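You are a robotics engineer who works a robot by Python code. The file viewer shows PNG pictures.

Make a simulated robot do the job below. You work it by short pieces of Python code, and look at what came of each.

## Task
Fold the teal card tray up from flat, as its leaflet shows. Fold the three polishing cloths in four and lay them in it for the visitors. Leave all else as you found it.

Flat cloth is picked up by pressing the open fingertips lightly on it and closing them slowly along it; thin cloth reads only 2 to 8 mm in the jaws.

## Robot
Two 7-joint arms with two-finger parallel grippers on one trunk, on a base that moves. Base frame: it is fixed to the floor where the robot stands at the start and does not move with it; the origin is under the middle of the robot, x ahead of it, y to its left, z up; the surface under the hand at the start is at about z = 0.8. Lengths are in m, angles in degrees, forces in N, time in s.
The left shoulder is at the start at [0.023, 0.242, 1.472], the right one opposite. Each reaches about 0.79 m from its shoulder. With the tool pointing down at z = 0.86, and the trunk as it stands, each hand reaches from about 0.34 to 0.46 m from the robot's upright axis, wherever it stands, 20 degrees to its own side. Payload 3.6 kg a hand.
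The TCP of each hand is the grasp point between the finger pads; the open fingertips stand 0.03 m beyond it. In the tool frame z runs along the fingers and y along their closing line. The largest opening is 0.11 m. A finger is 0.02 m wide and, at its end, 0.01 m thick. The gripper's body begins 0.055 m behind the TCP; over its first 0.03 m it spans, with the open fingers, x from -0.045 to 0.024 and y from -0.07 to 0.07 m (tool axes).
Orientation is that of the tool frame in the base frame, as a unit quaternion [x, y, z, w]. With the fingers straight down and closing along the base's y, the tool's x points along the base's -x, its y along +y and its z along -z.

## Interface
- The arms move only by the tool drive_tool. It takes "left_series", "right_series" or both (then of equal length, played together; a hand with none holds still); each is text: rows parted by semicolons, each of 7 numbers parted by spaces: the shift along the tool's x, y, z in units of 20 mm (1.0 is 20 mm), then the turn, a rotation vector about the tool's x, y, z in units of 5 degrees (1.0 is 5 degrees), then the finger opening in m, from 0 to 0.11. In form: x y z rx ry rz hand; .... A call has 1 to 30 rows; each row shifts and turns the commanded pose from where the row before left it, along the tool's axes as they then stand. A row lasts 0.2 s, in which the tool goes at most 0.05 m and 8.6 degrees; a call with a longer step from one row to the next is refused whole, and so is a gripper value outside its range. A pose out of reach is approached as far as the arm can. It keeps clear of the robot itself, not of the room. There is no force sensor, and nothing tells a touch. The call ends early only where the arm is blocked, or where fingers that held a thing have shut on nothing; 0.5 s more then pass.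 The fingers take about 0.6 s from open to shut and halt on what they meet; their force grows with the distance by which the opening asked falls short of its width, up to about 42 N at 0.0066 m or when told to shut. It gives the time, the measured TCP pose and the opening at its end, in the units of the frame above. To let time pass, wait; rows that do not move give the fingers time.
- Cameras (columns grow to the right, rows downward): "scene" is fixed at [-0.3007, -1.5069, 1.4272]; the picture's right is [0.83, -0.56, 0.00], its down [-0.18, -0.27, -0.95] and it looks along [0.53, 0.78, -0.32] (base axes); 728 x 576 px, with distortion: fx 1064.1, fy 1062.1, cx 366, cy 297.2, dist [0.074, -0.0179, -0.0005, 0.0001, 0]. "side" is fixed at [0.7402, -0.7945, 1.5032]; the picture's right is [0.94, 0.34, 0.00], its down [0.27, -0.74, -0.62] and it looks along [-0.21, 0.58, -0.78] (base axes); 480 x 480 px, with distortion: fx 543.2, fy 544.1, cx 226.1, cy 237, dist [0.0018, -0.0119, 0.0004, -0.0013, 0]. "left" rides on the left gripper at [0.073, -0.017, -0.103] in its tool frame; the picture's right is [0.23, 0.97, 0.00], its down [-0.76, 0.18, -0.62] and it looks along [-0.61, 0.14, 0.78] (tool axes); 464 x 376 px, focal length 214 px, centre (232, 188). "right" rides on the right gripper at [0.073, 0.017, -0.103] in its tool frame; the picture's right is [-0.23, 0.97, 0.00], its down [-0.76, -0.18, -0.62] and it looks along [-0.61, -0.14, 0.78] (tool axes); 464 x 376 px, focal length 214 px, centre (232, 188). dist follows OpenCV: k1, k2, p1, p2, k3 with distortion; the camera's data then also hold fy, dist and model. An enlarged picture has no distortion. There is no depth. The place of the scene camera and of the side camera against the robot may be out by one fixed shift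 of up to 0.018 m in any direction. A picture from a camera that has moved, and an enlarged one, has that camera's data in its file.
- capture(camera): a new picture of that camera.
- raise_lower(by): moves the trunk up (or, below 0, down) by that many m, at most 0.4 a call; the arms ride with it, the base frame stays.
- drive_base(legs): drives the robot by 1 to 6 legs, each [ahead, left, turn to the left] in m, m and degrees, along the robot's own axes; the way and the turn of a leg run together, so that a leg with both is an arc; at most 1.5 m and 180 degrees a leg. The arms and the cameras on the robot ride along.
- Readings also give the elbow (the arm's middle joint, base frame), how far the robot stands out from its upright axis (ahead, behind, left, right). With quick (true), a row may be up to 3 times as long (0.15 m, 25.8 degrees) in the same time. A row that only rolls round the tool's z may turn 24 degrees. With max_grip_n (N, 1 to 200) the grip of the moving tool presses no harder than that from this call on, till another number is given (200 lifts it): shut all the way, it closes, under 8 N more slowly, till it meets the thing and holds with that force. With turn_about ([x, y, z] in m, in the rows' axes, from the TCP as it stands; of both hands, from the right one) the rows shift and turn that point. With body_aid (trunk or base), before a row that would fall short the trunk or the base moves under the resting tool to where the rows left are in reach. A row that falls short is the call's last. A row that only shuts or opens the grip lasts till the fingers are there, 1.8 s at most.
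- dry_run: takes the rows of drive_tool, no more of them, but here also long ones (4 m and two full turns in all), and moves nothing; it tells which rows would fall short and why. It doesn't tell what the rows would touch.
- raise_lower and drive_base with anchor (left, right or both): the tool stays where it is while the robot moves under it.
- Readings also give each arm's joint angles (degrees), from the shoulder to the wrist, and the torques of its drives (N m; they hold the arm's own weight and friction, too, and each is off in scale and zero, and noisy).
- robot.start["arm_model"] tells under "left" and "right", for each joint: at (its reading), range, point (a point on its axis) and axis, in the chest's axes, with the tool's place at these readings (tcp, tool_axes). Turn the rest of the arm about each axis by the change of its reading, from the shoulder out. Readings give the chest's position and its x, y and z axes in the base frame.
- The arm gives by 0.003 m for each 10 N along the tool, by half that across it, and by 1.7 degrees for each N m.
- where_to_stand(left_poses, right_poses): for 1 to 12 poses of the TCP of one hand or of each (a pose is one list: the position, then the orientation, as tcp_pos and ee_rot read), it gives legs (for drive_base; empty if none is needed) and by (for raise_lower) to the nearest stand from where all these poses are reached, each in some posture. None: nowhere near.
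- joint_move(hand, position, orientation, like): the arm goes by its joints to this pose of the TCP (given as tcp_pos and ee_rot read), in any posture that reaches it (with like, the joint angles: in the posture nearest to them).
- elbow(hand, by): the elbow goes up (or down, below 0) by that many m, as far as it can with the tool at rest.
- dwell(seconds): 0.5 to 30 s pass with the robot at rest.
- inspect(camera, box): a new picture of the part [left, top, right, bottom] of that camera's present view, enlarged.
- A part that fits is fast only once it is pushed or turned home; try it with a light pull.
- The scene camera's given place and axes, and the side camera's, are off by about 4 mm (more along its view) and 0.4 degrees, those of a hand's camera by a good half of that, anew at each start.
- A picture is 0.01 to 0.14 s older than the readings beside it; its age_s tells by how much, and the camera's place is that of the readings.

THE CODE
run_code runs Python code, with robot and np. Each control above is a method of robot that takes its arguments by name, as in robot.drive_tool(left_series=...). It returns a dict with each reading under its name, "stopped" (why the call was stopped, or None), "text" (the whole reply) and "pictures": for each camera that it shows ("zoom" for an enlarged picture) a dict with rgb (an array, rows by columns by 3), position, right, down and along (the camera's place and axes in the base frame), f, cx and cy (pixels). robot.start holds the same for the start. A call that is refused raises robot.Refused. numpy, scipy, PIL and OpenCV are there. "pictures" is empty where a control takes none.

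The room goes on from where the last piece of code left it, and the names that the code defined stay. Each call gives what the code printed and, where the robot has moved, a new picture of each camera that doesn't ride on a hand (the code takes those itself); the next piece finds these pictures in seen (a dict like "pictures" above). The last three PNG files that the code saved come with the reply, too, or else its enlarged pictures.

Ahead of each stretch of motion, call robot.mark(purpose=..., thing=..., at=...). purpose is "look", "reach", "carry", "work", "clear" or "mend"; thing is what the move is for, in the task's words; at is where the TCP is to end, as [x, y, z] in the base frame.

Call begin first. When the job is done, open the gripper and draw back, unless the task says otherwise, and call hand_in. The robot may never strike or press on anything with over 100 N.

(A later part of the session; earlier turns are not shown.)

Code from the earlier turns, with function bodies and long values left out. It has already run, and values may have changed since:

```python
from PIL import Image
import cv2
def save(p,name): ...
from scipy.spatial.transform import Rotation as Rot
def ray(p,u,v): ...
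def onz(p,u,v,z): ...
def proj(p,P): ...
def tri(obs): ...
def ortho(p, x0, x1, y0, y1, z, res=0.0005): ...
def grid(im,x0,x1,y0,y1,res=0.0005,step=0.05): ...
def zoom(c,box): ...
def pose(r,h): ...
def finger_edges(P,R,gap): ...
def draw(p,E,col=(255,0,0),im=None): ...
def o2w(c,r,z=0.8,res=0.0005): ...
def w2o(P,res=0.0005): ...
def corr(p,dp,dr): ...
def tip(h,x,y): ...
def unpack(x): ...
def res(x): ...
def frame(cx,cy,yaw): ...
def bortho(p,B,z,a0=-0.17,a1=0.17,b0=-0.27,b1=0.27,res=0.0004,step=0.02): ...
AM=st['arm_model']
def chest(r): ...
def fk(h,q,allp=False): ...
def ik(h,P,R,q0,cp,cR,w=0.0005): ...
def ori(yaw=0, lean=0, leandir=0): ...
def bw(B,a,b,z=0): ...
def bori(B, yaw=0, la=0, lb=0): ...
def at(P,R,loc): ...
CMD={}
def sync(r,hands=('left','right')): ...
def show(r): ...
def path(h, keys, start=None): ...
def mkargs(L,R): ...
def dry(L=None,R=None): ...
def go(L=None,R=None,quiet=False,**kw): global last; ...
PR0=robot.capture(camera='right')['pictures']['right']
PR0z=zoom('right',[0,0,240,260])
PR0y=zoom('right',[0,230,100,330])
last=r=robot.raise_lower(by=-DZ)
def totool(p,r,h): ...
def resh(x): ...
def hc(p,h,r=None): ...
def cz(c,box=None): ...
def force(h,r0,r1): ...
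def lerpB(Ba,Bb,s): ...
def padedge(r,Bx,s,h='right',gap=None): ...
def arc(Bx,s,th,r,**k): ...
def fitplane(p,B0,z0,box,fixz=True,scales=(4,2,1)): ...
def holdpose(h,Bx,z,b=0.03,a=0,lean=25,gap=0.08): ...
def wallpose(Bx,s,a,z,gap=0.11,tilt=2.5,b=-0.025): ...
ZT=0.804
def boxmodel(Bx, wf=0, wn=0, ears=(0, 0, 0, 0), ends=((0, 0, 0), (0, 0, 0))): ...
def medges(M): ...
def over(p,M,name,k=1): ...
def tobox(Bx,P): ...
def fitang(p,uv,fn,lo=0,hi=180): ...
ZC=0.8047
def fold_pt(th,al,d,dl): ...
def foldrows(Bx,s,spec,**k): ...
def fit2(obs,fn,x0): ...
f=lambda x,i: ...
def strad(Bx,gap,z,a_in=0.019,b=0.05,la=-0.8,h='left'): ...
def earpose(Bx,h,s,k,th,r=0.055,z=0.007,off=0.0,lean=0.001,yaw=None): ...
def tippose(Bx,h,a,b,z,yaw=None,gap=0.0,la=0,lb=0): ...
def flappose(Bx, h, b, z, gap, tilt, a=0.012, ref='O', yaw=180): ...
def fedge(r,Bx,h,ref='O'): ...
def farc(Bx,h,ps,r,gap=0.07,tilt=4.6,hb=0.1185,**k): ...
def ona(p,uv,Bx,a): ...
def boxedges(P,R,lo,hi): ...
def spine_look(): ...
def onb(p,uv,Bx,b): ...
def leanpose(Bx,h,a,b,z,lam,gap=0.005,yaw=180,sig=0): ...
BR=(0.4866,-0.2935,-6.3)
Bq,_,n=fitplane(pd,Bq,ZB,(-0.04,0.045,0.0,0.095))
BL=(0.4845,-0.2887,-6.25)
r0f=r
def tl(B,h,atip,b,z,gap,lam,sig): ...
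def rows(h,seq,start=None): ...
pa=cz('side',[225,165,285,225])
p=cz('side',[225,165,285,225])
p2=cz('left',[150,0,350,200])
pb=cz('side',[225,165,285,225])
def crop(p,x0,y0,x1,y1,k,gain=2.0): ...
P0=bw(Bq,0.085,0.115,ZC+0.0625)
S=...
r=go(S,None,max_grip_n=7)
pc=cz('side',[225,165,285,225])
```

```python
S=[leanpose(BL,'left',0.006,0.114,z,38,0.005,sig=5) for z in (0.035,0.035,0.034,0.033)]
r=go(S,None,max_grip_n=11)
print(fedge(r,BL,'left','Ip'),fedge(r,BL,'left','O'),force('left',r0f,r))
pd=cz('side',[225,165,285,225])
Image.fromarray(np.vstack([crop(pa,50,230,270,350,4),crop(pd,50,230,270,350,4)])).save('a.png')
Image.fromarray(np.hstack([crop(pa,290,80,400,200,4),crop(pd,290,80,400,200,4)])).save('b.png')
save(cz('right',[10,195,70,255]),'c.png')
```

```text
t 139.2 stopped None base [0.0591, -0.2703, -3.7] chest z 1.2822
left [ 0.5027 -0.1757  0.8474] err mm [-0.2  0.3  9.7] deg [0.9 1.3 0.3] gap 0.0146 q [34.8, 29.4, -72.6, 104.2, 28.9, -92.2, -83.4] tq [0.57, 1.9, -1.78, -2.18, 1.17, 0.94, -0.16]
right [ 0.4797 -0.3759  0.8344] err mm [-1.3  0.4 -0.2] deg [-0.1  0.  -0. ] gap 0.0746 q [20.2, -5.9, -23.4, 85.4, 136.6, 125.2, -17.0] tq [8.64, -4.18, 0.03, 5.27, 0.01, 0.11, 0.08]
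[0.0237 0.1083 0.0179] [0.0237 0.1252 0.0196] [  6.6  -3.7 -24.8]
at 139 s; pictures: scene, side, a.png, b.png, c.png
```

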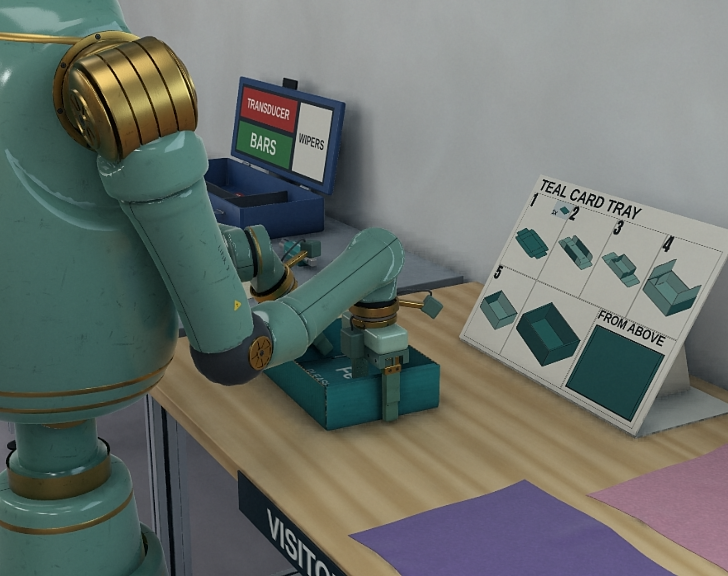

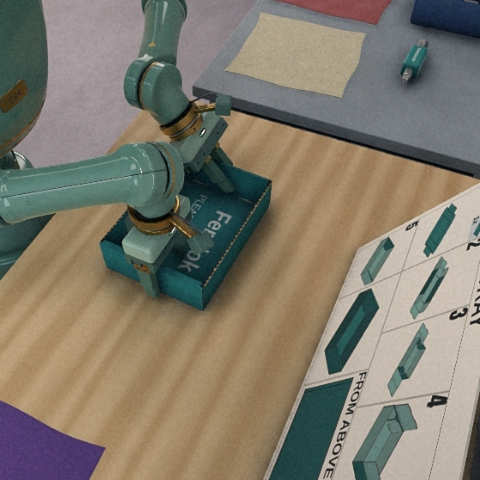

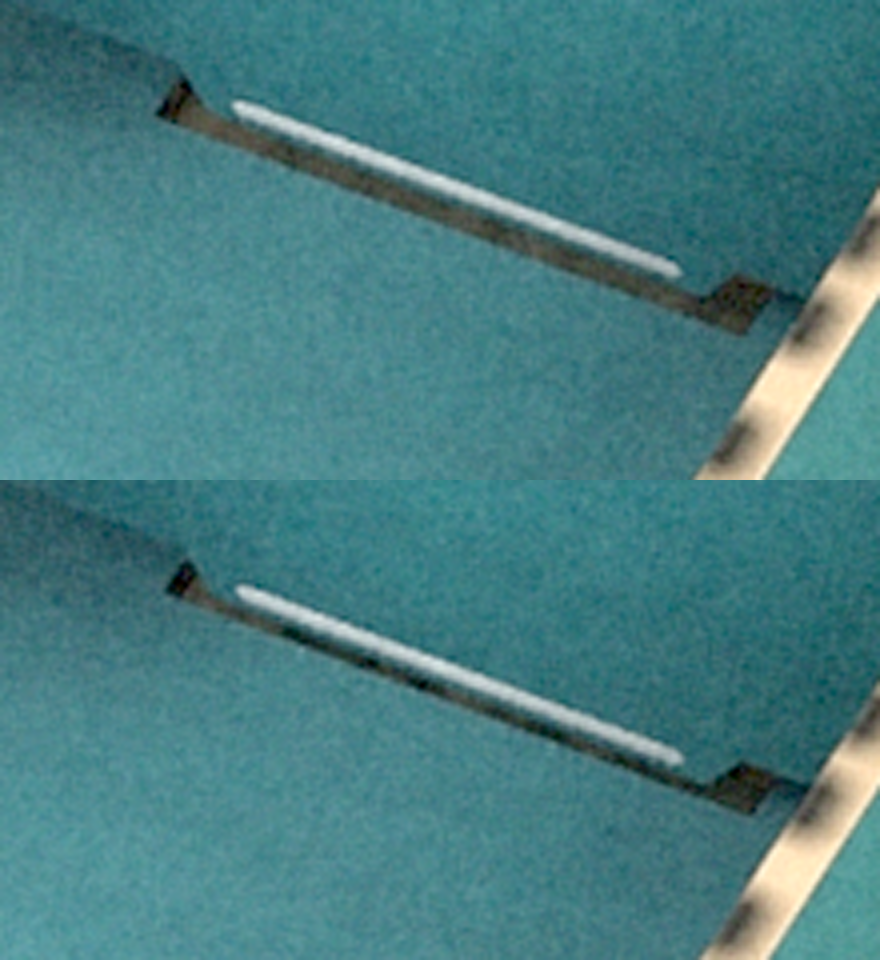

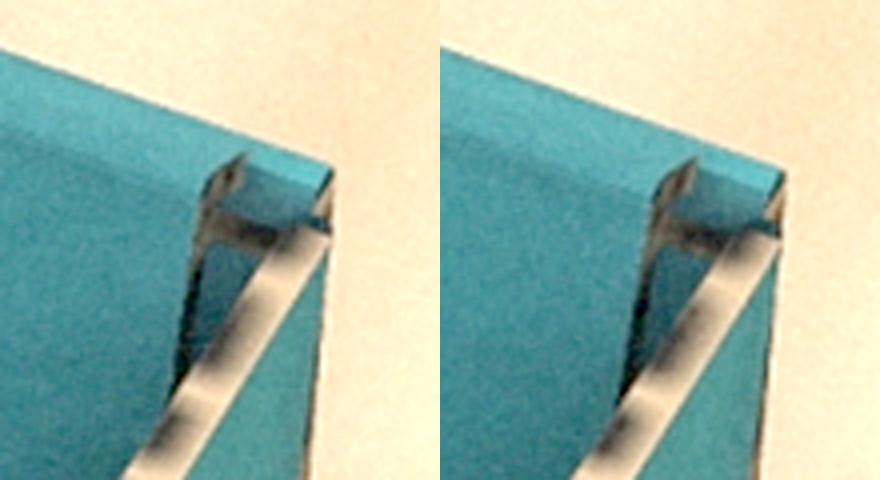

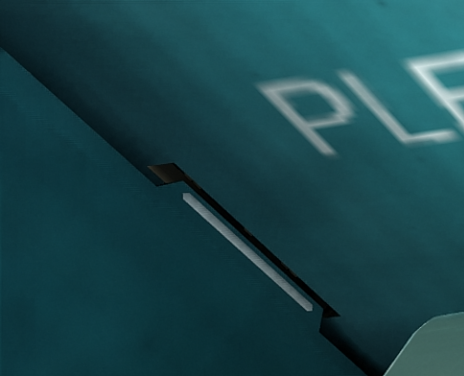

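```python
pr=cz('right',[10,195,70,255])
Image.fromarray(crop(pr,130,140,370,350,4,3.0)).save('a.png')
P0=bw(BR,0.045,0.110,ZC); print(proj(pr,P0))
for d in ((0.001,0,0),(0,0.001,0),(0,0,0.001)):
    print(d,np.array(proj(pr,bw(BR,0.045+d[0],0.110+d[1],ZC+d[2])))-np.array(proj(pr,P0)))
```

```text
[[-255.9894 -241.5761]]
(0.001, 0, 0) [[-8.2193 -7.4333]]
(0, 0.001, 0) [[-6.7057  1.6479]]
(0, 0, 0.001) [[-8.8098  4.1288]]
at 139 s; pictures: a.png
```

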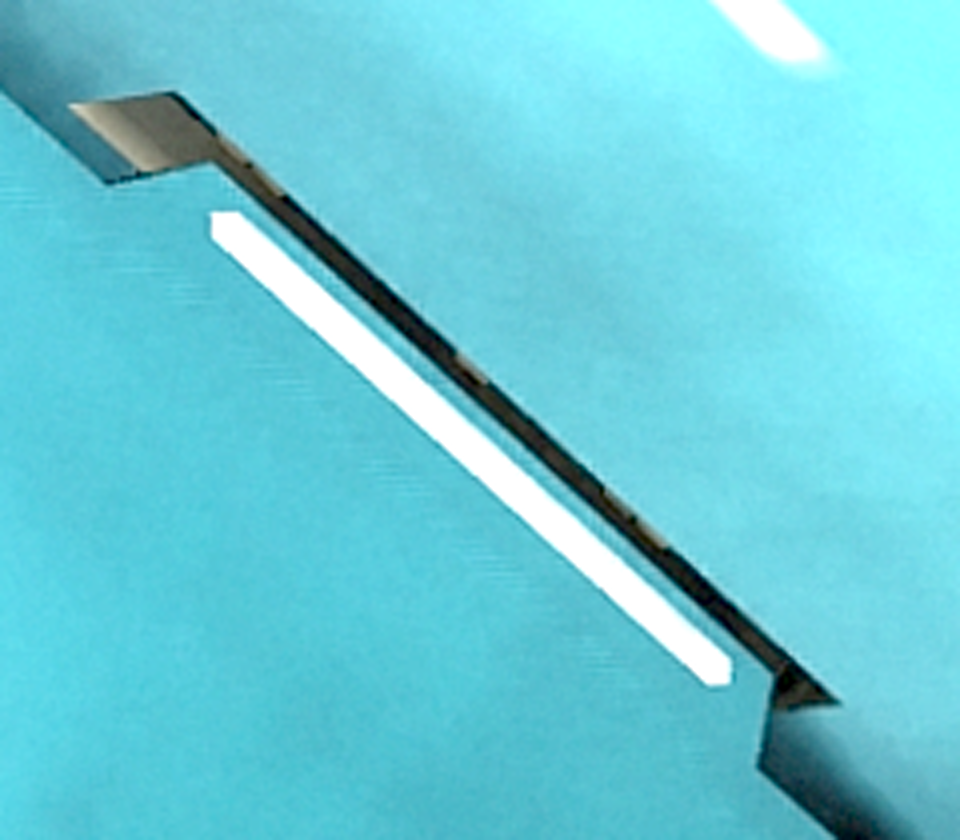

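```python
S=[leanpose(BL,'left',0.006,0.114,z,38,0.005,sig=5) for z in (0.032,0.030,0.028,0.0268,0.0268)]
r=go(S,None,max_grip_n=6)
print(fedge(r,BL,'left','Ip'),fedge(r,BL,'left','O'),force('left',r0f,r))
pe=cz('side',[225,165,285,225])
Image.fromarray(np.vstack([crop(pd,50,230,270,350,4),crop(pe,50,230,270,350,4)])).save('a.png')
Image.fromarray(np.hstack([crop(pd,290,80,400,200,4),crop(pe,290,80,400,200,4)])).save('b.png')
save(cz('right',[10,195,70,255]),'c.png')
```

```text
t 140.7 stopped None base [0.0591, -0.2703, -3.7] chest z 1.2823
left [ 0.5025 -0.1756  0.8436] err mm [-0.4  0.4 12.1] deg [0.7 2.  0.4] gap 0.0149 q [34.9, 29.3, -72.6, 103.5, 29.6, -91.6, -83.9] tq [-0.77, 1.0, -3.2, -3.03, 1.5, 1.35, -0.06]
right [ 0.4792 -0.376   0.8342] err mm [-1.8  0.3 -0.4] deg [-0.1  0.   0.1] gap 0.0745 q [20.2, -5.9, -23.5, 85.4, 136.6, 125.3, -17.0] tq [9.4, -4.62, -0.18, 5.48, 0.13, 0.07, 0.12]
[0.0232 0.1081 0.0139] [0.0231 0.1254 0.0155] [  8.4  -5.9 -30.3]
at 142 s; pictures: scene, side, a.png, b.png, c.png
```

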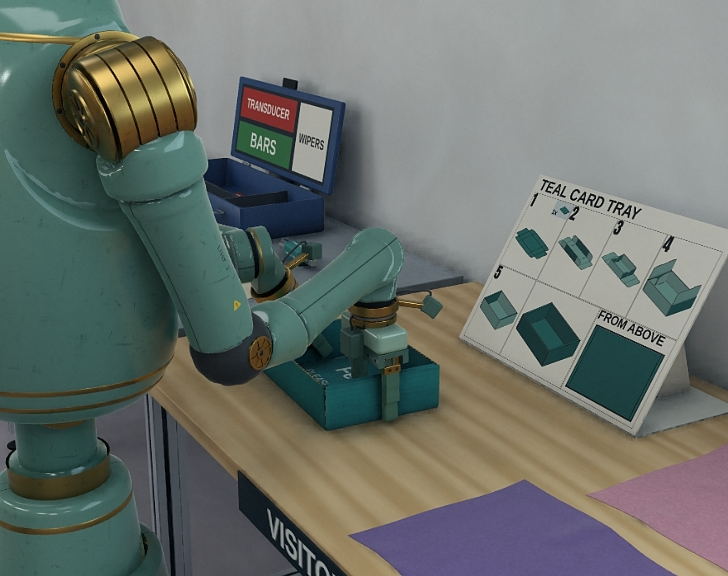

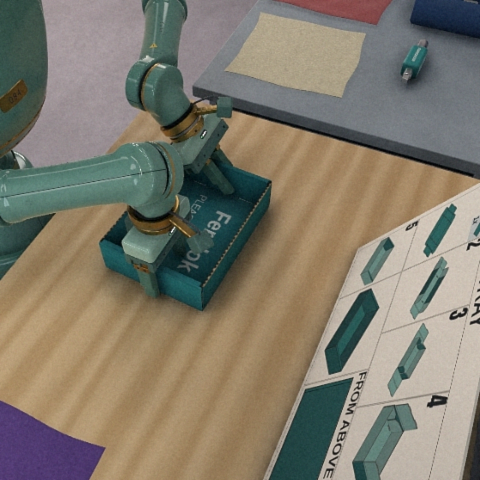

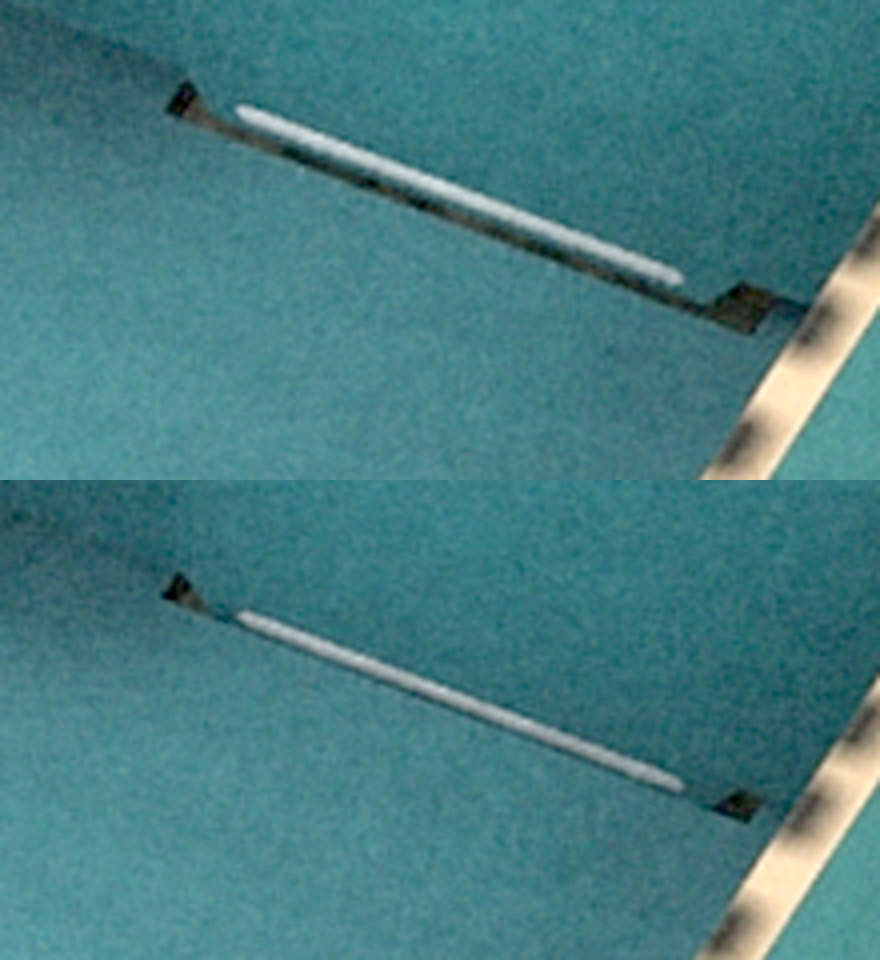

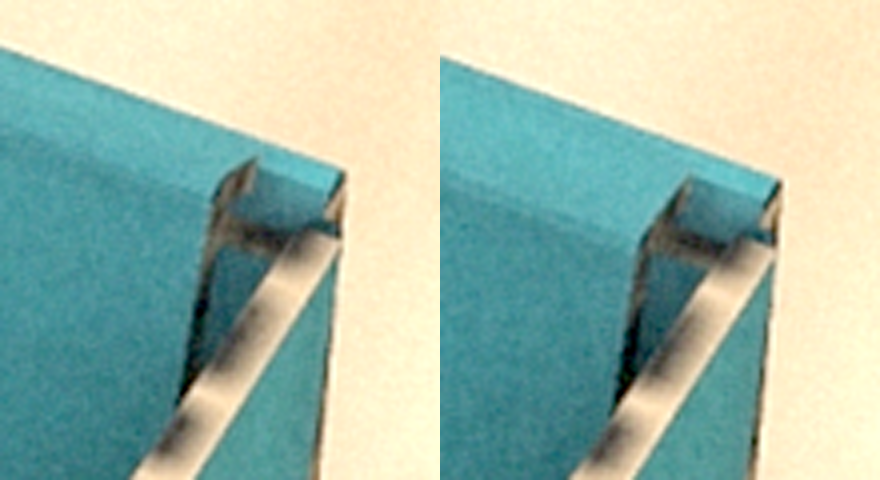

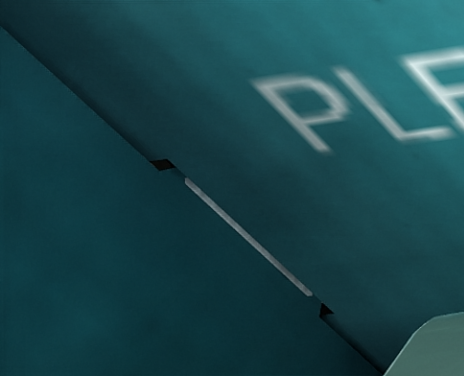

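```python
S=[leanpose(BL,'left',0.006,0.114,z,38,0.005,sig=5) for z in (0.0248,0.0232,0.0232)]
r=go(S,None,max_grip_n=6)
print(fedge(r,BL,'left','Ip'),fedge(r,BL,'left','O'),force('left',r0f,r))
pf=cz('side',[225,165,285,225])
Image.fromarray(np.vstack([crop(pe,50,230,270,350,4),crop(pf,50,230,270,350,4)])).save('a.png')
Image.fromarray(np.hstack([crop(pe,290,80,400,200,4),crop(pf,290,80,400,200,4)])).save('b.png')
save(cz('right',[10,195,70,255]),'c.png')
```

```text
t 144.7 stopped None base [0.0591, -0.2703, -3.7] chest z 1.2824
left [ 0.5023 -0.1758  0.8421] err mm [-0.6  0.2 14.2] deg [0.8 2.8 0.3] gap 0.0149 q [35.0, 29.2, -72.5, 103.1, 30.5, -91.5, -84.4] tq [-2.12, 1.68, -4.03, -4.21, 1.47, 1.4, -0.03]
right [ 0.4791 -0.376   0.8343] err mm [-1.9  0.3 -0.3] deg [-0.1  0.   0.1] gap 0.0745 q [20.2, -5.9, -23.5, 85.4, 136.6, 125.3, -17.0] tq [9.62, -4.54, -0.04, 5.81, 0.07, -0.01, 0.14]
[0.0226 0.1079 0.0121] [0.0226 0.1251 0.0138] [ 10.6  -6.  -34.9]
at 146 s; pictures: scene, side, a.png, b.png, c.png
```

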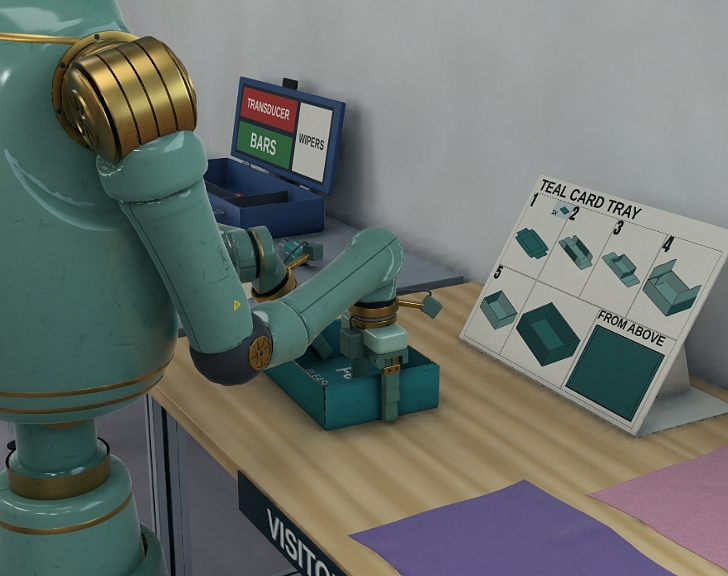

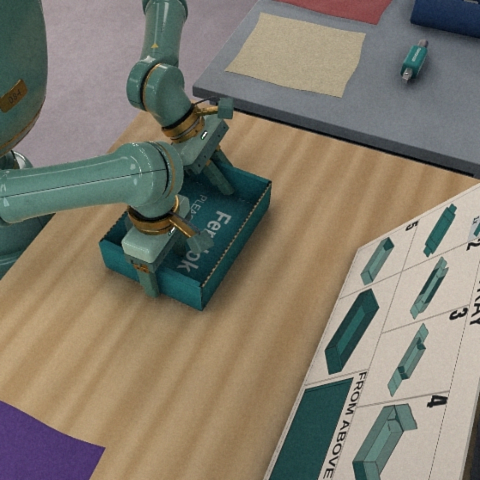

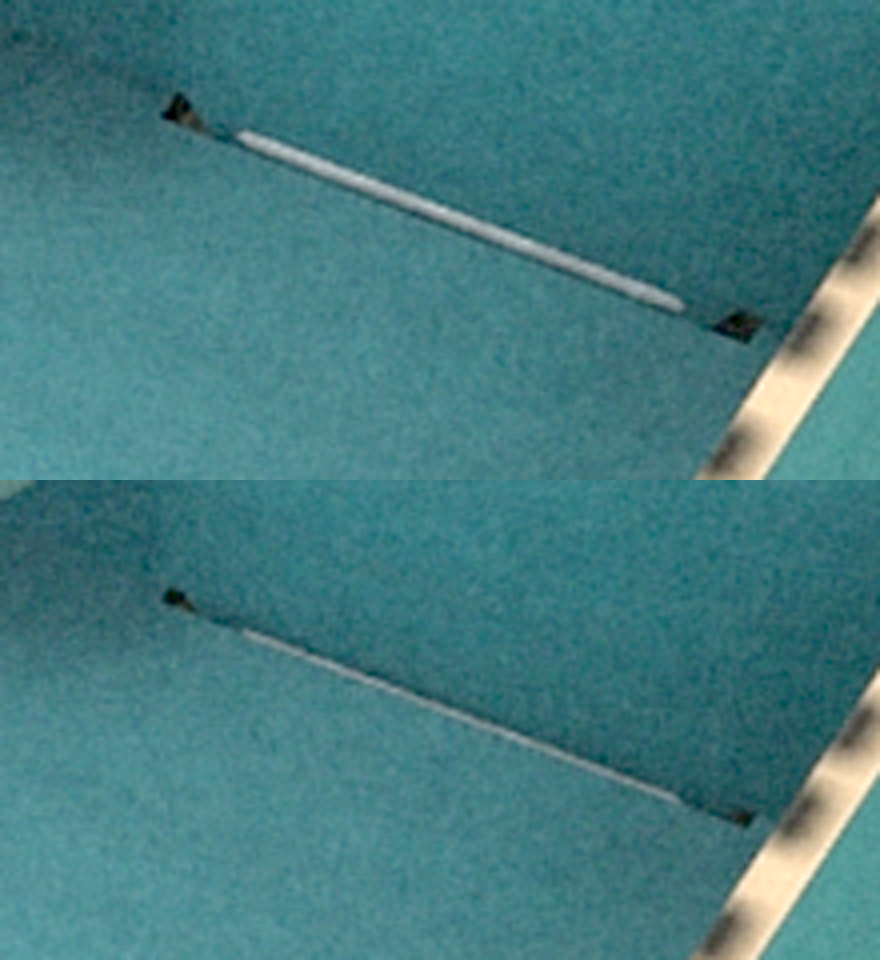

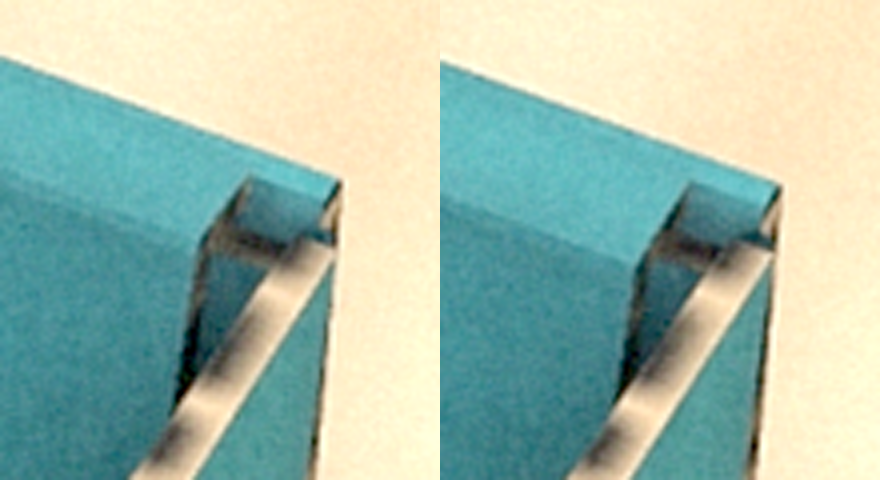

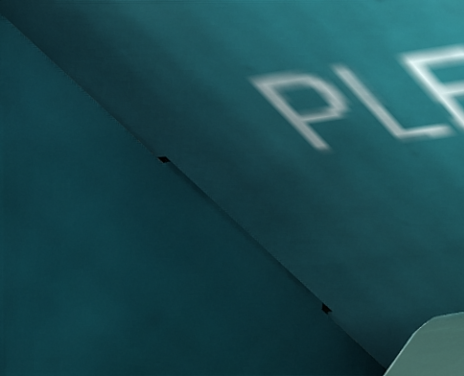

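```python
S=[leanpose(BL,'left',0.006,b,z,38,g,sig=5) for b,z,g in((0.114,0.033,0.016),(0.114,0.044,0.024),(0.113,0.054,0.034))]
robot.mark(purpose='work',thing='teal card tray, check left inner wall holds',at=list(S[-1][0]))
r=go(S,None,max_grip_n=200)
pg=cz('side',[225,165,285,225])
Image.fromarray(np.vstack([crop(pf,50,230,270,350,4),crop(pg,50,230,270,350,4)])).save('a.png')
save(cz('side',[170,130,290,250]),'b.png')
save(cz('right',[10,195,70,255]),'c.png')
```

```text
t 147.7 stopped None base [0.0591, -0.2703, -3.7] chest z 1.2821
left [ 0.5029 -0.1773  0.8574] err mm [ 0.1 -0.3 -1.3] deg [ 0.5 -0.5  0.1] gap 0.0338 q [34.5, 29.9, -72.4, 106.4, 27.6, -93.5, -82.5] tq [9.66, 0.03, 5.33, 4.65, -0.62, -0.27, 0.12]
right [ 0.4807 -0.3756  0.8341] err mm [-0.3  0.7 -0.5] deg [-0.1  0.2  0.1] gap 0.0746 q [20.3, -5.8, -23.5, 85.5, 136.6, 125.5, -17.1] tq [9.45, -4.36, 0.33, 5.4, -0.21, -0.16, 0.12]
at 148 s; pictures: scene, side, a.png, b.png, c.png
```

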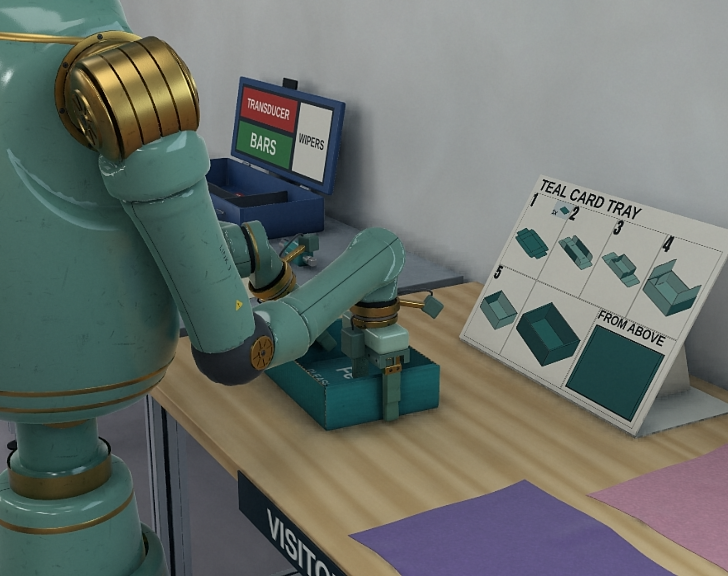

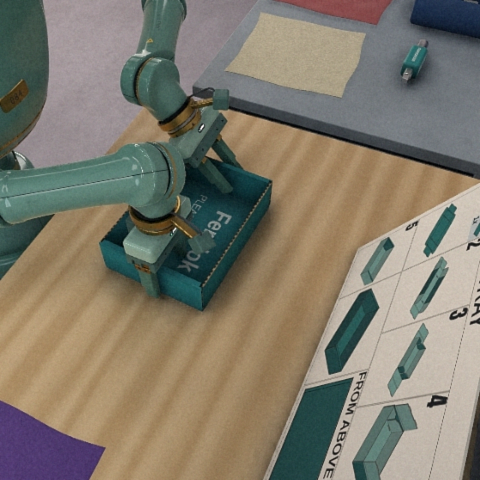

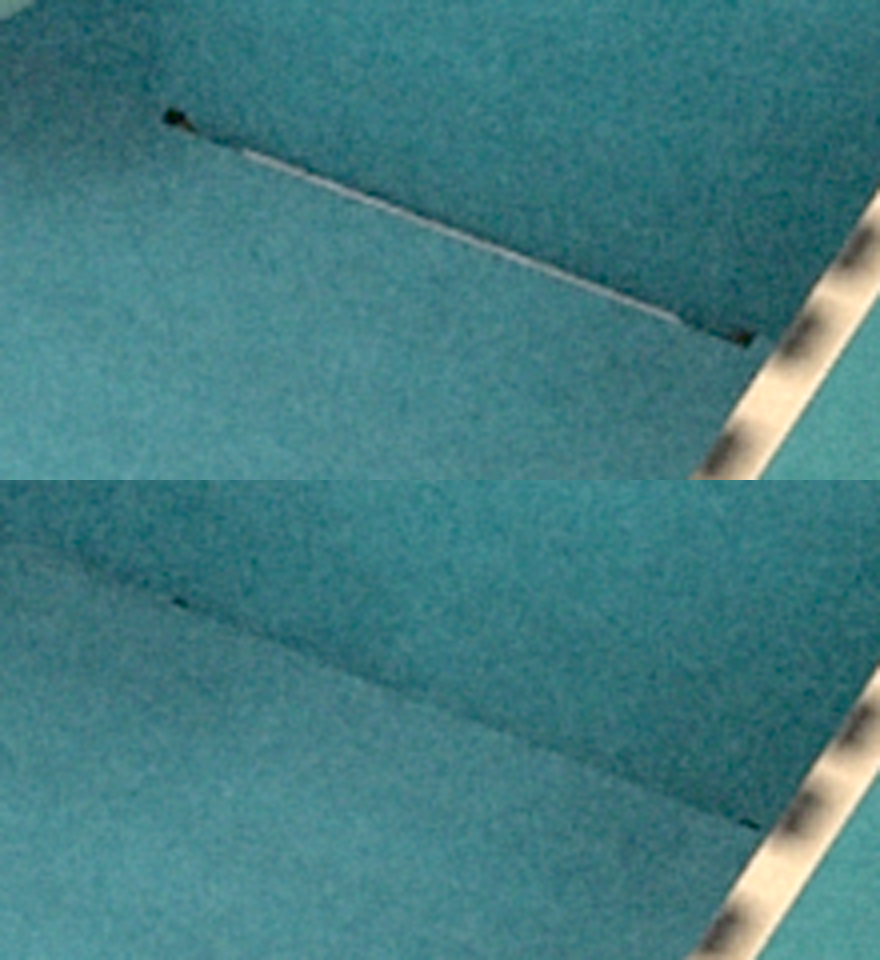

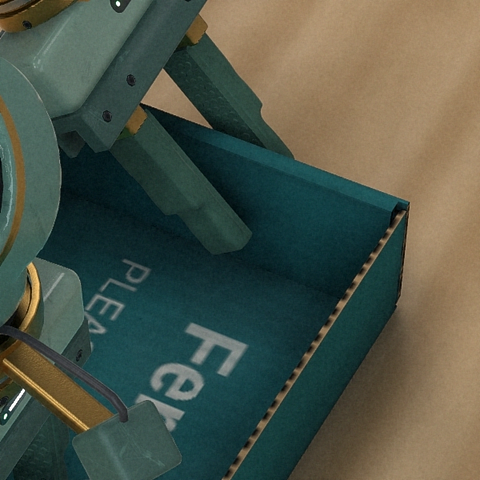

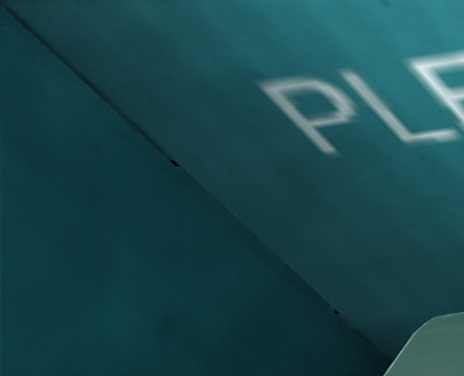

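```python
for n,p in (('a',PR0),('b',PR0z),('c',PR0y)):
    Image.fromarray(p['rgb']).resize((928,752),Image.LANCZOS).save(n+'.png'); print(n,p['position'],p['along'],p['f'])
print(ZT)
```

```text
a [ 0.3266 -0.5876  1.113 ] [ 0.5989 -0.1801 -0.7803] 213.8
b [ 0.3266 -0.5876  1.113 ] [ 0.5989 -0.1801 -0.7803] 309.2
c [ 0.3266 -0.5876  1.113 ] [ 0.5989 -0.1801 -0.7803] 803.8
0.804
at 148 s; pictures: a.png, b.png, c.png
```

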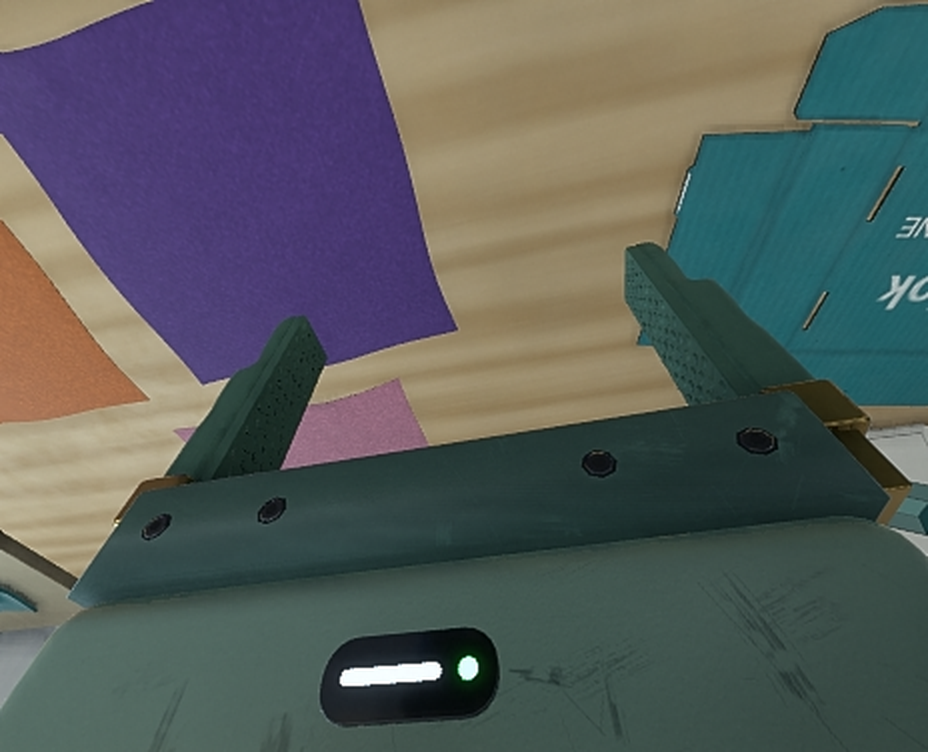

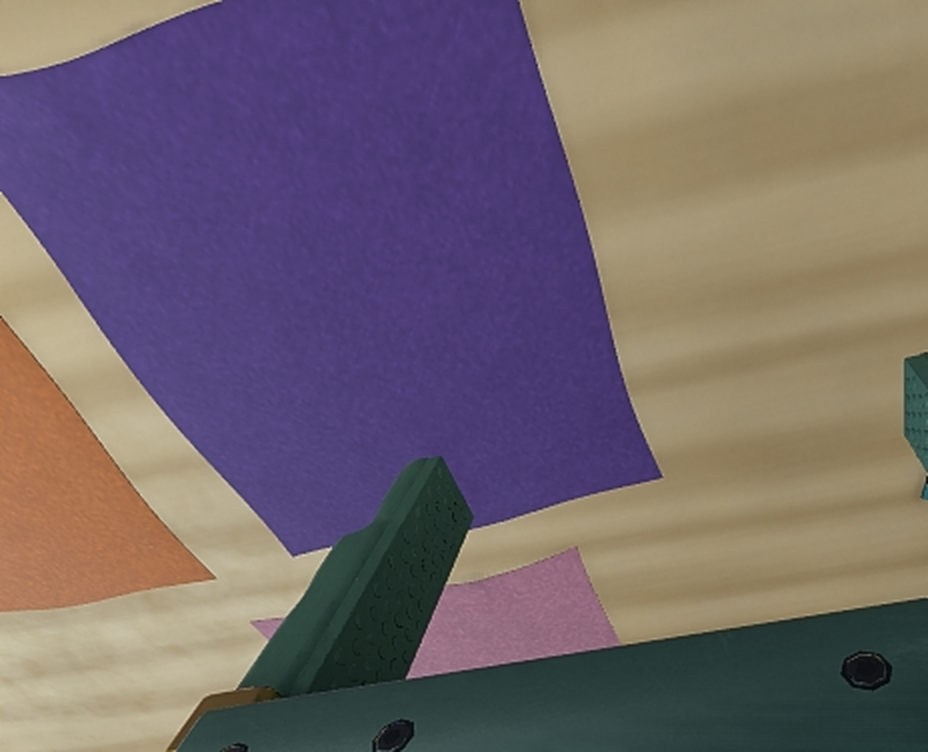

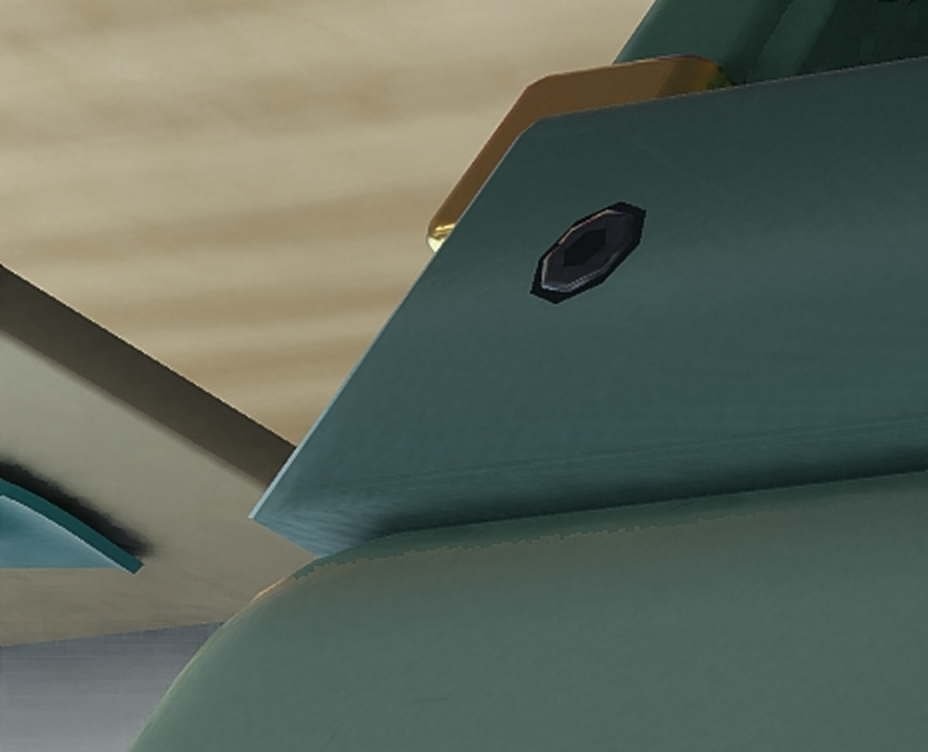

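```python
ZTAB=0.8015
ps=cz('scene'); pd_=cz('side')
ext=(0.1,1.1,-1.5,-0.1)
ims=[grid(ortho(p,*ext,ZTAB,0.002),*ext,0.002,0.1) for p in (ps,PR0)]
Image.fromarray(np.vstack(ims)).save('a.png')
print(AM['left']); print(AM['right'])
print(last['text'])
```

```text
{'at': [5.02, -2.68, -41.58, 85.66, 36.54, -110.33, 77.37], 'range': [[-66.0, 170.0], [-23.0, 147.0], [-147.0, 147.0], [2.0, 144.0], [-164.0, 164.0], [-164.0, 164.0], [-172.0, 172.0]], 'point': [[0.0196, 0.1738, 0.0002], [0.0196, 0.2418, 0.0002], [0.0278, 0.2375, -0.0929], [0.0686, 0.2079, -0.3074], [0.1384, 0.1467, -0.3346], [0.2847, 0.0166, -0.3305], [0.2854, 0.0165, -0.3855]], 'axis': [[0.0, -1.0, 0.0001], [0.9961, 0.0, 0.0878], [-0.0877, 0.0469, 0.995], [-0.6642, -0.7472, -0.0233], [-0.7469, 0.6646, -0.0211], [-0.8518, -0.1892, 0.4885], [-0.0139, 0.0006, 0.9999]], 'slides': [False, False, False, False, False, False, False], 'tcp': [0.2873, 0.0165, -0.5204], 'tool_axes': [[-0.9999, -0.0002, -0.0139], [-0.0002, 1.0, -0.0006], [0.0139, -0.0006, -0.9999]]}
{'at': [6.75, -5.06, 18.39, 98.34, 127.16, 128.3, 114.83], 'range': [[-66.0, 170.0], [-23.0, 147.0], [-147.0, 147.0], [2.0, 144.0], [-164.0, 164.0], [-164.0, 164.0], [-172.0, 172.0]], 'point': [[0.0196, -0.1736, 0.0003], [0.0196, -0.2416, 0.0003], [0.0306, -0.2333, -0.0923], [0.0838, -0.2232, -0.3059], [0.1759, -0.2519, -0.3132], [0.3558, -0.3153, -0.2688], [0.3565, -0.3153, -0.3238]], 'axis': [[0.0, -1.0, 0.0001], [-0.993, 0.0, -0.1178], [0.1174, 0.0882, -0.9892], [-0.3034, -0.9452, -0.1203], [0.9186, -0.3237, 0.2268], [0.793, 0.3612, -0.4907], [0.0127, -0.0016, -0.9999]], 'slides': [False, False, False, False, False, False, False], 'tcp': [0.3582, -0.3156, -0.4587], 'tool_axes': [[-0.9999, 0.0022, -0.0127], [0.0022, 1.0, -0.0016], [0.0127, -0.0016, -0.9999]]}
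t: 147.7
left_tcp_pos: [0.5029, -0.1773, 0.8574]
left_ee_rot: [0.941, -0.066, 0.331, -0.028]
left_finger_gap: 0.0338
left_joint angles: [34.5, 29.9, -72.4, 106.4, 27.6, -93.5, -82.5]
left_joint torques: [9.66, 0.03, 5.33, 4.65, -0.62, -0.27, 0.12]
left_elbow: [0.281, 0.09, 1.0389]
right_tcp_pos: [0.4807, -0.3756, 0.8341]
right_ee_rot: [0.998, -0.055, 0.015, -0.003]
right_finger_gap: 0.0746
right_joint angles: [20.3, -5.8, -23.5, 85.5, 136.6, 125.5, -17.1]
right_joint torques: [9.45, -4.36, 0.33, 5.4, -0.21, -0.16, 0.12]
right_elbow: [0.206, -0.4782, 0.9911]
left joints allow a turn about the tool's z of: [140.0, -160.0]
trunk travel left (down, up): [-0.396, 0.367]
robot x, y, heading: [0.0591, -0.2703, -3.7]
stands out: [0.52, 0.3, 0.44, 0.3]
chest position: [0.0883, -0.2721, 1.2821]
chest axes: [[0.9952, -0.0625, -0.0757], [0.0627, 0.998, 0.0], [0.0756, -0.0047, 0.9971]]
at 148 s; pictures: a.png
```

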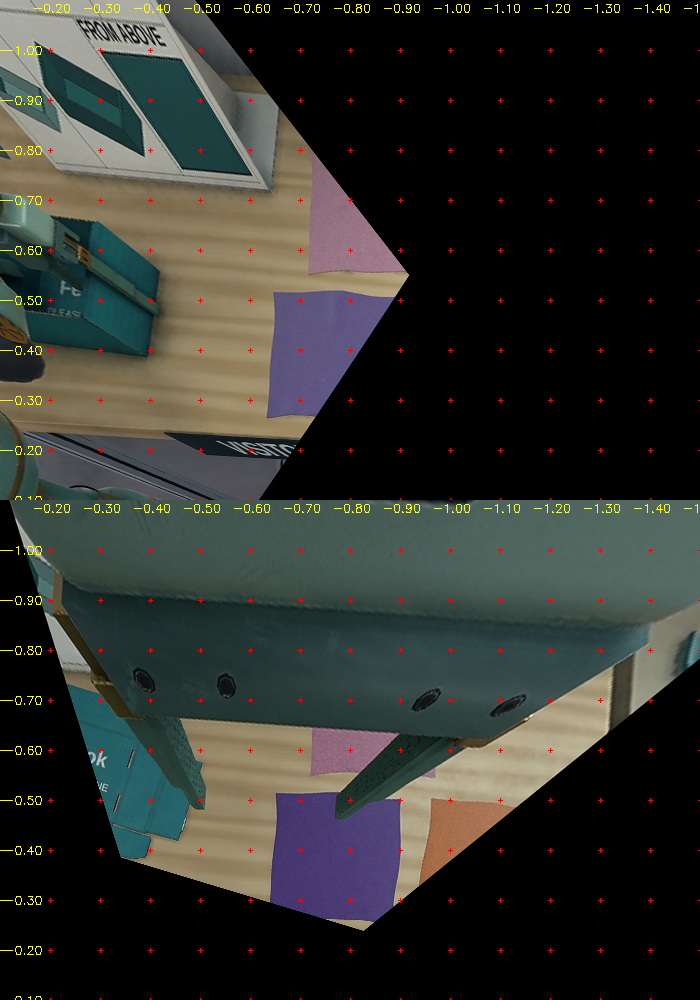

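```python
print(robot.start['chest position'],robot.start['chest axes'])
def chest_at(bx,by,hd,cz_):
    f=(1.472-cz_)/0.19
    c0=np.array(robot.start['chest position']); A0=np.array(robot.start['chest axes']).T
    p0=np.degrees(np.arcsin(-A0[2,0])); pit=p0+(4.34-p0)*f; off=c0[0]+(0.0293-c0[0])*f
    Rz=Rot.from_euler('z',hd,degrees=True)
    return np.array([bx,by,0])+Rz.apply([off,0,cz_]),(Rz*Rot.from_euler('y',pit,degrees=True)).as_matrix()
def scan(h,seq,base,cz_,q0=None,v=True):
    cp,cR=chest_at(*base,cz_); q=np.array(last[h+'_joint angles']) if q0 is None else q0
    out=[]
    for P,R in seq:
        q,e=ik(h,np.array(P),R,q,cp,cR); pts=fk(h,q,True)[2]; el=cp+cR@pts[3]
        if v: print(h,np.round(P,3),'err %.1f'%(e*1000),q.round(0),'elbow',el.round(2))
        out.append(e)
    return q
for cz_ in (1.282,1.35):
    print('chest',cz_); base=(0.0,-0.745,-3.5)
    scan('left',[((0.40,-0.60,0.96),ori(-135)),((0.39,-0.665,0.96),ori(-93)),((0.39,-0.665,0.83),ori(-93)),((0.35,-0.665,0.97),ori(-93)),((0.50,-0.665,0.84),ori(-93)),((0.45,-0.72,0.88),ori(-135)),((0.44,-0.77,0.83),ori(-183)),((0.44,-0.77,0.98),ori(-183)),((0.46,-0.5,1.03),ori(-185)),((0.485,-0.36,1.03),ori(-186)),((0.485,-0.36,0.95),ori(-186)),((0.49,-0.22,0.845),ori(-186))],base,cz_)
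    scan('right',[((0.40,-0.88,0.96),ori(135)),((0.39,-0.865,0.96),ori(87)),((0.39,-0.865,0.83),ori(87)),((0.35,-0.865,0.97),ori(87)),((0.50,-0.865,0.84),ori(87)),((0.56,-0.94,0.83),ori(87))],base,cz_)
```

```text
[0.0038, -0.0, 1.4717] [[1.0, 0.0, -0.0091], [0.0, 1.0, 0.0001], [0.0091, -0.0001, 1.0]]
chest 1.282
left [ 0.4  -0.6   0.96] err 0.0 [  63.   42.  -77.  115.  102. -111.  -26.] elbow [ 0.29 -0.33  1.16]
left [ 0.39  -0.665  0.96 ] err 0.0 [  68.   32.  -84.  112.  102. -111.   25.] elbow [ 0.32 -0.38  1.16]
left [ 0.39  -0.665  0.83 ] err 0.0 [ 54.  27. -87.  96.  81. -94.  10.] elbow [ 0.29 -0.4   1.1 ]
left [ 0.35  -0.665  0.97 ] err 0.0 [  73.   33.  -91.  121.  102. -107.   32.] elbow [ 0.33 -0.38  1.18]
left [ 0.5   -0.665  0.84 ] err 0.0 [ 64.  19. -88.  69.  90. -86. -11.] elbow [ 0.33 -0.45  1.13]
left [ 0.45 -0.72  0.88] err 0.0 [ 67.  17. -91.  83.  93. -94. -35.] elbow [ 0.34 -0.46  1.14]
left [ 0.44 -0.77  0.83] err 0.0 [ 62.   6. -93.  69.  87. -88. -86.] elbow [ 0.33 -0.52  1.11]
left [ 0.44 -0.77  0.98] err 0.0 [  81.   11.  -93.   88.  108. -101.  -71.] elbow [ 0.37 -0.49  1.21]
left [ 0.46 -0.5   1.03] err 0.0 [  82.   55.  -86.  108.  115. -105.  -96.] elbow [ 0.27 -0.28  1.24]
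left [ 0.485 -0.36   1.03 ] err 0.0 [  80.   67.  -82.   94.  116. -103. -123.] elbow [ 0.22 -0.24  1.25]
left [ 0.485 -0.36   0.95 ] err 0.0 [  71.   64.  -84.   89.  106.  -90. -130.] elbow [ 0.23 -0.25  1.22]
left [ 0.49  -0.22   0.845] err 0.0 [  48.   54.  -57.   49.   98.  -81. -169.] elbow [ 0.23 -0.28  1.15]
right [ 0.4  -0.88  0.96] err 24.4 [ 16. -20.  -9. 109.  88. 161. -28.] elbow [ 0.13 -0.88  1.  ]
right [ 0.39  -0.865  0.96 ] err 25.8 [ 14. -20. -13. 110.  88. 161.  23.] elbow [ 0.12 -0.88  1.  ]
right [ 0.39  -0.865  0.83 ] err 0.0 [ 11. -20.  -6.  92. 117. 126.  51.] elbow [ 0.1  -0.88  0.99]
right [ 0.35  -0.865  0.97 ] err 35.8 [  5. -20. -17. 121.  85. 161.  22.] elbow [ 0.07 -0.88  0.99]
right [ 0.5   -0.865  0.84 ] err 0.0 [ 34. -20.   2.  62. 124. 114.  59.] elbow [ 0.21 -0.89  1.04]
right [ 0.56 -0.94  0.83] err 0.0 [ 51. -12.  11.  36. 134.  98.  63.] elbow [ 0.28 -0.95  1.09]
chest 1.35
left [ 0.4  -0.6   0.96] err 0.0 [  47.   37.  -69.  106.   89. -110.  -35.] elbow [ 0.25 -0.35  1.17]
left [ 0.39  -0.665  0.96 ] err 0.0 [  49.   28.  -72.  103.   89. -114.   15.] elbow [ 0.27 -0.4   1.15]
left [ 0.39  -0.665  0.83 ] err 0.0 [ 40.  21. -76.  80.  69. -89.  -4.] elbow [ 0.25 -0.43  1.11]
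left [ 0.35  -0.665  0.97 ] err 0.0 [  54.   31.  -82.  112.   90. -110.   24.] elbow [ 0.28 -0.38  1.18]
left [ 0.5   -0.665  0.84 ] err 0.0 [ 54.  10. -80.  49.  81. -79. -25.] elbow [ 0.3  -0.5   1.16]
left [ 0.45 -0.72  0.88] err 0.0 [ 56.  12. -85.  68.  83. -88. -46.] elbow [ 0.31 -0.49  1.16]
left [ 0.44 -0.77  0.83] err 0.0 [  53.   -2.  -89.   48.   79.  -78. -101.] elbow [ 0.29 -0.56  1.15]
left [ 0.44 -0.77  0.98] err 0.0 [ 70.   9. -91.  79.  98. -97. -78.] elbow [ 0.34 -0.5   1.22]
left [ 0.46 -0.5   1.03] err 0.0 [  71.   52.  -84.  101.  104.  -98. -102.] elbow [ 0.27 -0.29  1.27]
left [ 0.485 -0.36   1.03 ] err 0.0 [  68.   63.  -80.   88.  107.  -93. -130.] elbow [ 0.22 -0.25  1.28]
left [ 0.485 -0.36   0.95 ] err 0.0 [  61.   58.  -81.   79.  100.  -81. -137.] elbow [ 0.23 -0.27  1.25]
left [ 0.49  -0.22   0.845] err 25.0 [  45.   47.  -60.   41.   90.  -70. -169.] elbow [ 0.23 -0.31  1.19]
right [ 0.4  -0.88  0.96] err 0.0 [ 20.  -2. -22.  98. 122. 151.   2.] elbow [ 0.14 -0.97  1.06]
right [ 0.39  -0.865  0.96 ] err 0.0 [ 15. -12. -15.  99. 108. 151.  41.] elbow [ 0.12 -0.92  1.06]
right [ 0.39  -0.865  0.83 ] err 0.0 [ 12. -18.  -4.  77. 129. 106.  64.] elbow [ 0.1  -0.89  1.06]
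right [ 0.35  -0.865  0.97 ] err 0.0 [  7. -20. -12. 109.  93. 155.  28.] elbow [ 0.08 -0.88  1.06]
right [ 0.5   -0.865  0.84 ] err 0.0 [ 40. -20.  12.  39. 129.  89.  72.] elbow [ 0.23 -0.9   1.13]
right [ 0.56 -0.94  0.83] err 21.4 [ 56. -10.  29.  11. 129.  69.  75.] elbow [ 0.29 -0.96  1.18]
at 148 s; pictures: none, as the robot has not moved
```

```python
base=(0.0,-0.745,-3.5)
rng=np.random.default_rng(0)
def allsol(h,P,R,base,cz_,n=60):
    cp,cR=chest_at(*base,cz_); rg=np.array(AM[h]['range']); out=[]
    for i in range(n):
        q0=rng.uniform(rg[:,0]+5,rg[:,1]-5); q,e=ik(h,np.array(P),R,q0,cp,cR)
        if e<1e-3:
            el=cp+cR@fk(h,q,True)[2][3]; out.append((q,el))
    out.sort(key=lambda t:(np.sign(t[0][5]),t[1][2]))
    for q,el in out:
        if el[2]<1.25: print(q.round(0),el.round(2))
allsol('right',(0.39,-0.865,0.96),ori(87),base,1.282,80)
```

```text
[  38.   16.  -46.  108.  111. -161.   38.] [ 0.22 -1.07  1.04]
[  38.   16.  -46.  108.  111. -161.   38.] [ 0.22 -1.07  1.04]
[  41.   19.  -49.  108.  108. -154.   34.] [ 0.22 -1.08  1.05]
[  46.   22.  -56.  108.  105. -142.   30.] [ 0.24 -1.1   1.07]
[  52.   25.  -63.  108.  103. -133.   27.] [ 0.25 -1.11  1.09]
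[  55.   27.  -68.  108.  103. -127.   26.] [ 0.26 -1.12  1.11]
[  60.   28.  -74.  108.  102. -120.   25.] [ 0.27 -1.13  1.13]
[  61.   29.  -75.  108.  102. -119.   24.] [ 0.27 -1.13  1.13]
[ 38.  16. -46. 108. 148. 161.  75.] [ 0.22 -1.07  1.04]
[ 38.  16. -46. 108. 148. 161.  75.] [ 0.22 -1.07  1.04]
[ 42.  19. -51. 108. 161. 151.  87.] [ 0.23 -1.08  1.05]
[ 42.  19. -51. 108. 161. 151.  87.] [ 0.23 -1.08  1.05]
[ 42.  19. -51. 108. 161. 151.  87.] [ 0.23 -1.08  1.05]
[ 42.  19. -51. 108. 161. 151.  87.] [ 0.23 -1.08  1.05]
[ 42.  19. -51. 108. 161. 151.  87.] [ 0.23 -1.08  1.05]
[ 42.  19. -51. 108. 161. 151.  87.] [ 0.23 -1.08  1.05]
[  60.   28.  -73.  108. -161.  122.  121.] [ 0.27 -1.13  1.12]
[  60.   28.  -73.  108. -161.  121.  121.] [ 0.27 -1.13  1.12]
[  60.   28.  -73.  108. -161.  121.  121.] [ 0.27 -1.13  1.12]
[  61.   28.  -74.  108. -159.  120.  122.] [ 0.27 -1.13  1.13]
[  63.   29.  -78.  108. -156.  116.  126.] [ 0.27 -1.13  1.14]
[  72.   30.  -88.  108. -145.  106.  134.] [ 0.29 -1.14  1.17]
[  74.   30.  -91.  108. -142.  103.  137.] [ 0.29 -1.14  1.18]
[  79.   30.  -97.  108. -136.   97.  141.] [ 0.3  -1.13  1.2 ]
at 148 s; pictures: none, as the robot has not moved
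```

```python
def rel(f,l,z,base=None):
    b=base or last['robot x, y, heading']; return np.array([b[0],b[1],0])+Rot.from_euler('z',b[2],degrees=True).apply([f,l,z])
def rori(yaw,lean=0,ld=0,base=None):
    b=base or last['robot x, y, heading']; return ori(yaw+b[2],lean,ld+b[2])
for l in (-0.10,-0.16):
    keys=[(3,CMD['right'][0]+[0,0,0.085],CMD['right'][1],0.07),(12,rel(0.40,l,0.93),rori(90),0.04),(3,rel(0.40,l,0.83),None,None),(5,rel(0.37,l,0.96),None,None),(6,rel(0.51,l,0.84),None,None)]
    print(l); dry(None,path('right',keys))
print(robot.where_to_stand(right_poses=[list(rel(0.4,-0.1,0.83))+list(rori(90).as_quat()),list(rel(0.37,-0.1,0.96))+list(rori(90).as_quat()),list(rel(0.56,-0.15,0.83))+list(rori(90).as_quat())])['text'])
```

```text
-0.1
every row is in reach
-0.16
every row is in reach
legs: []
by: -0.2
at 148 s; pictures: scene, side
```

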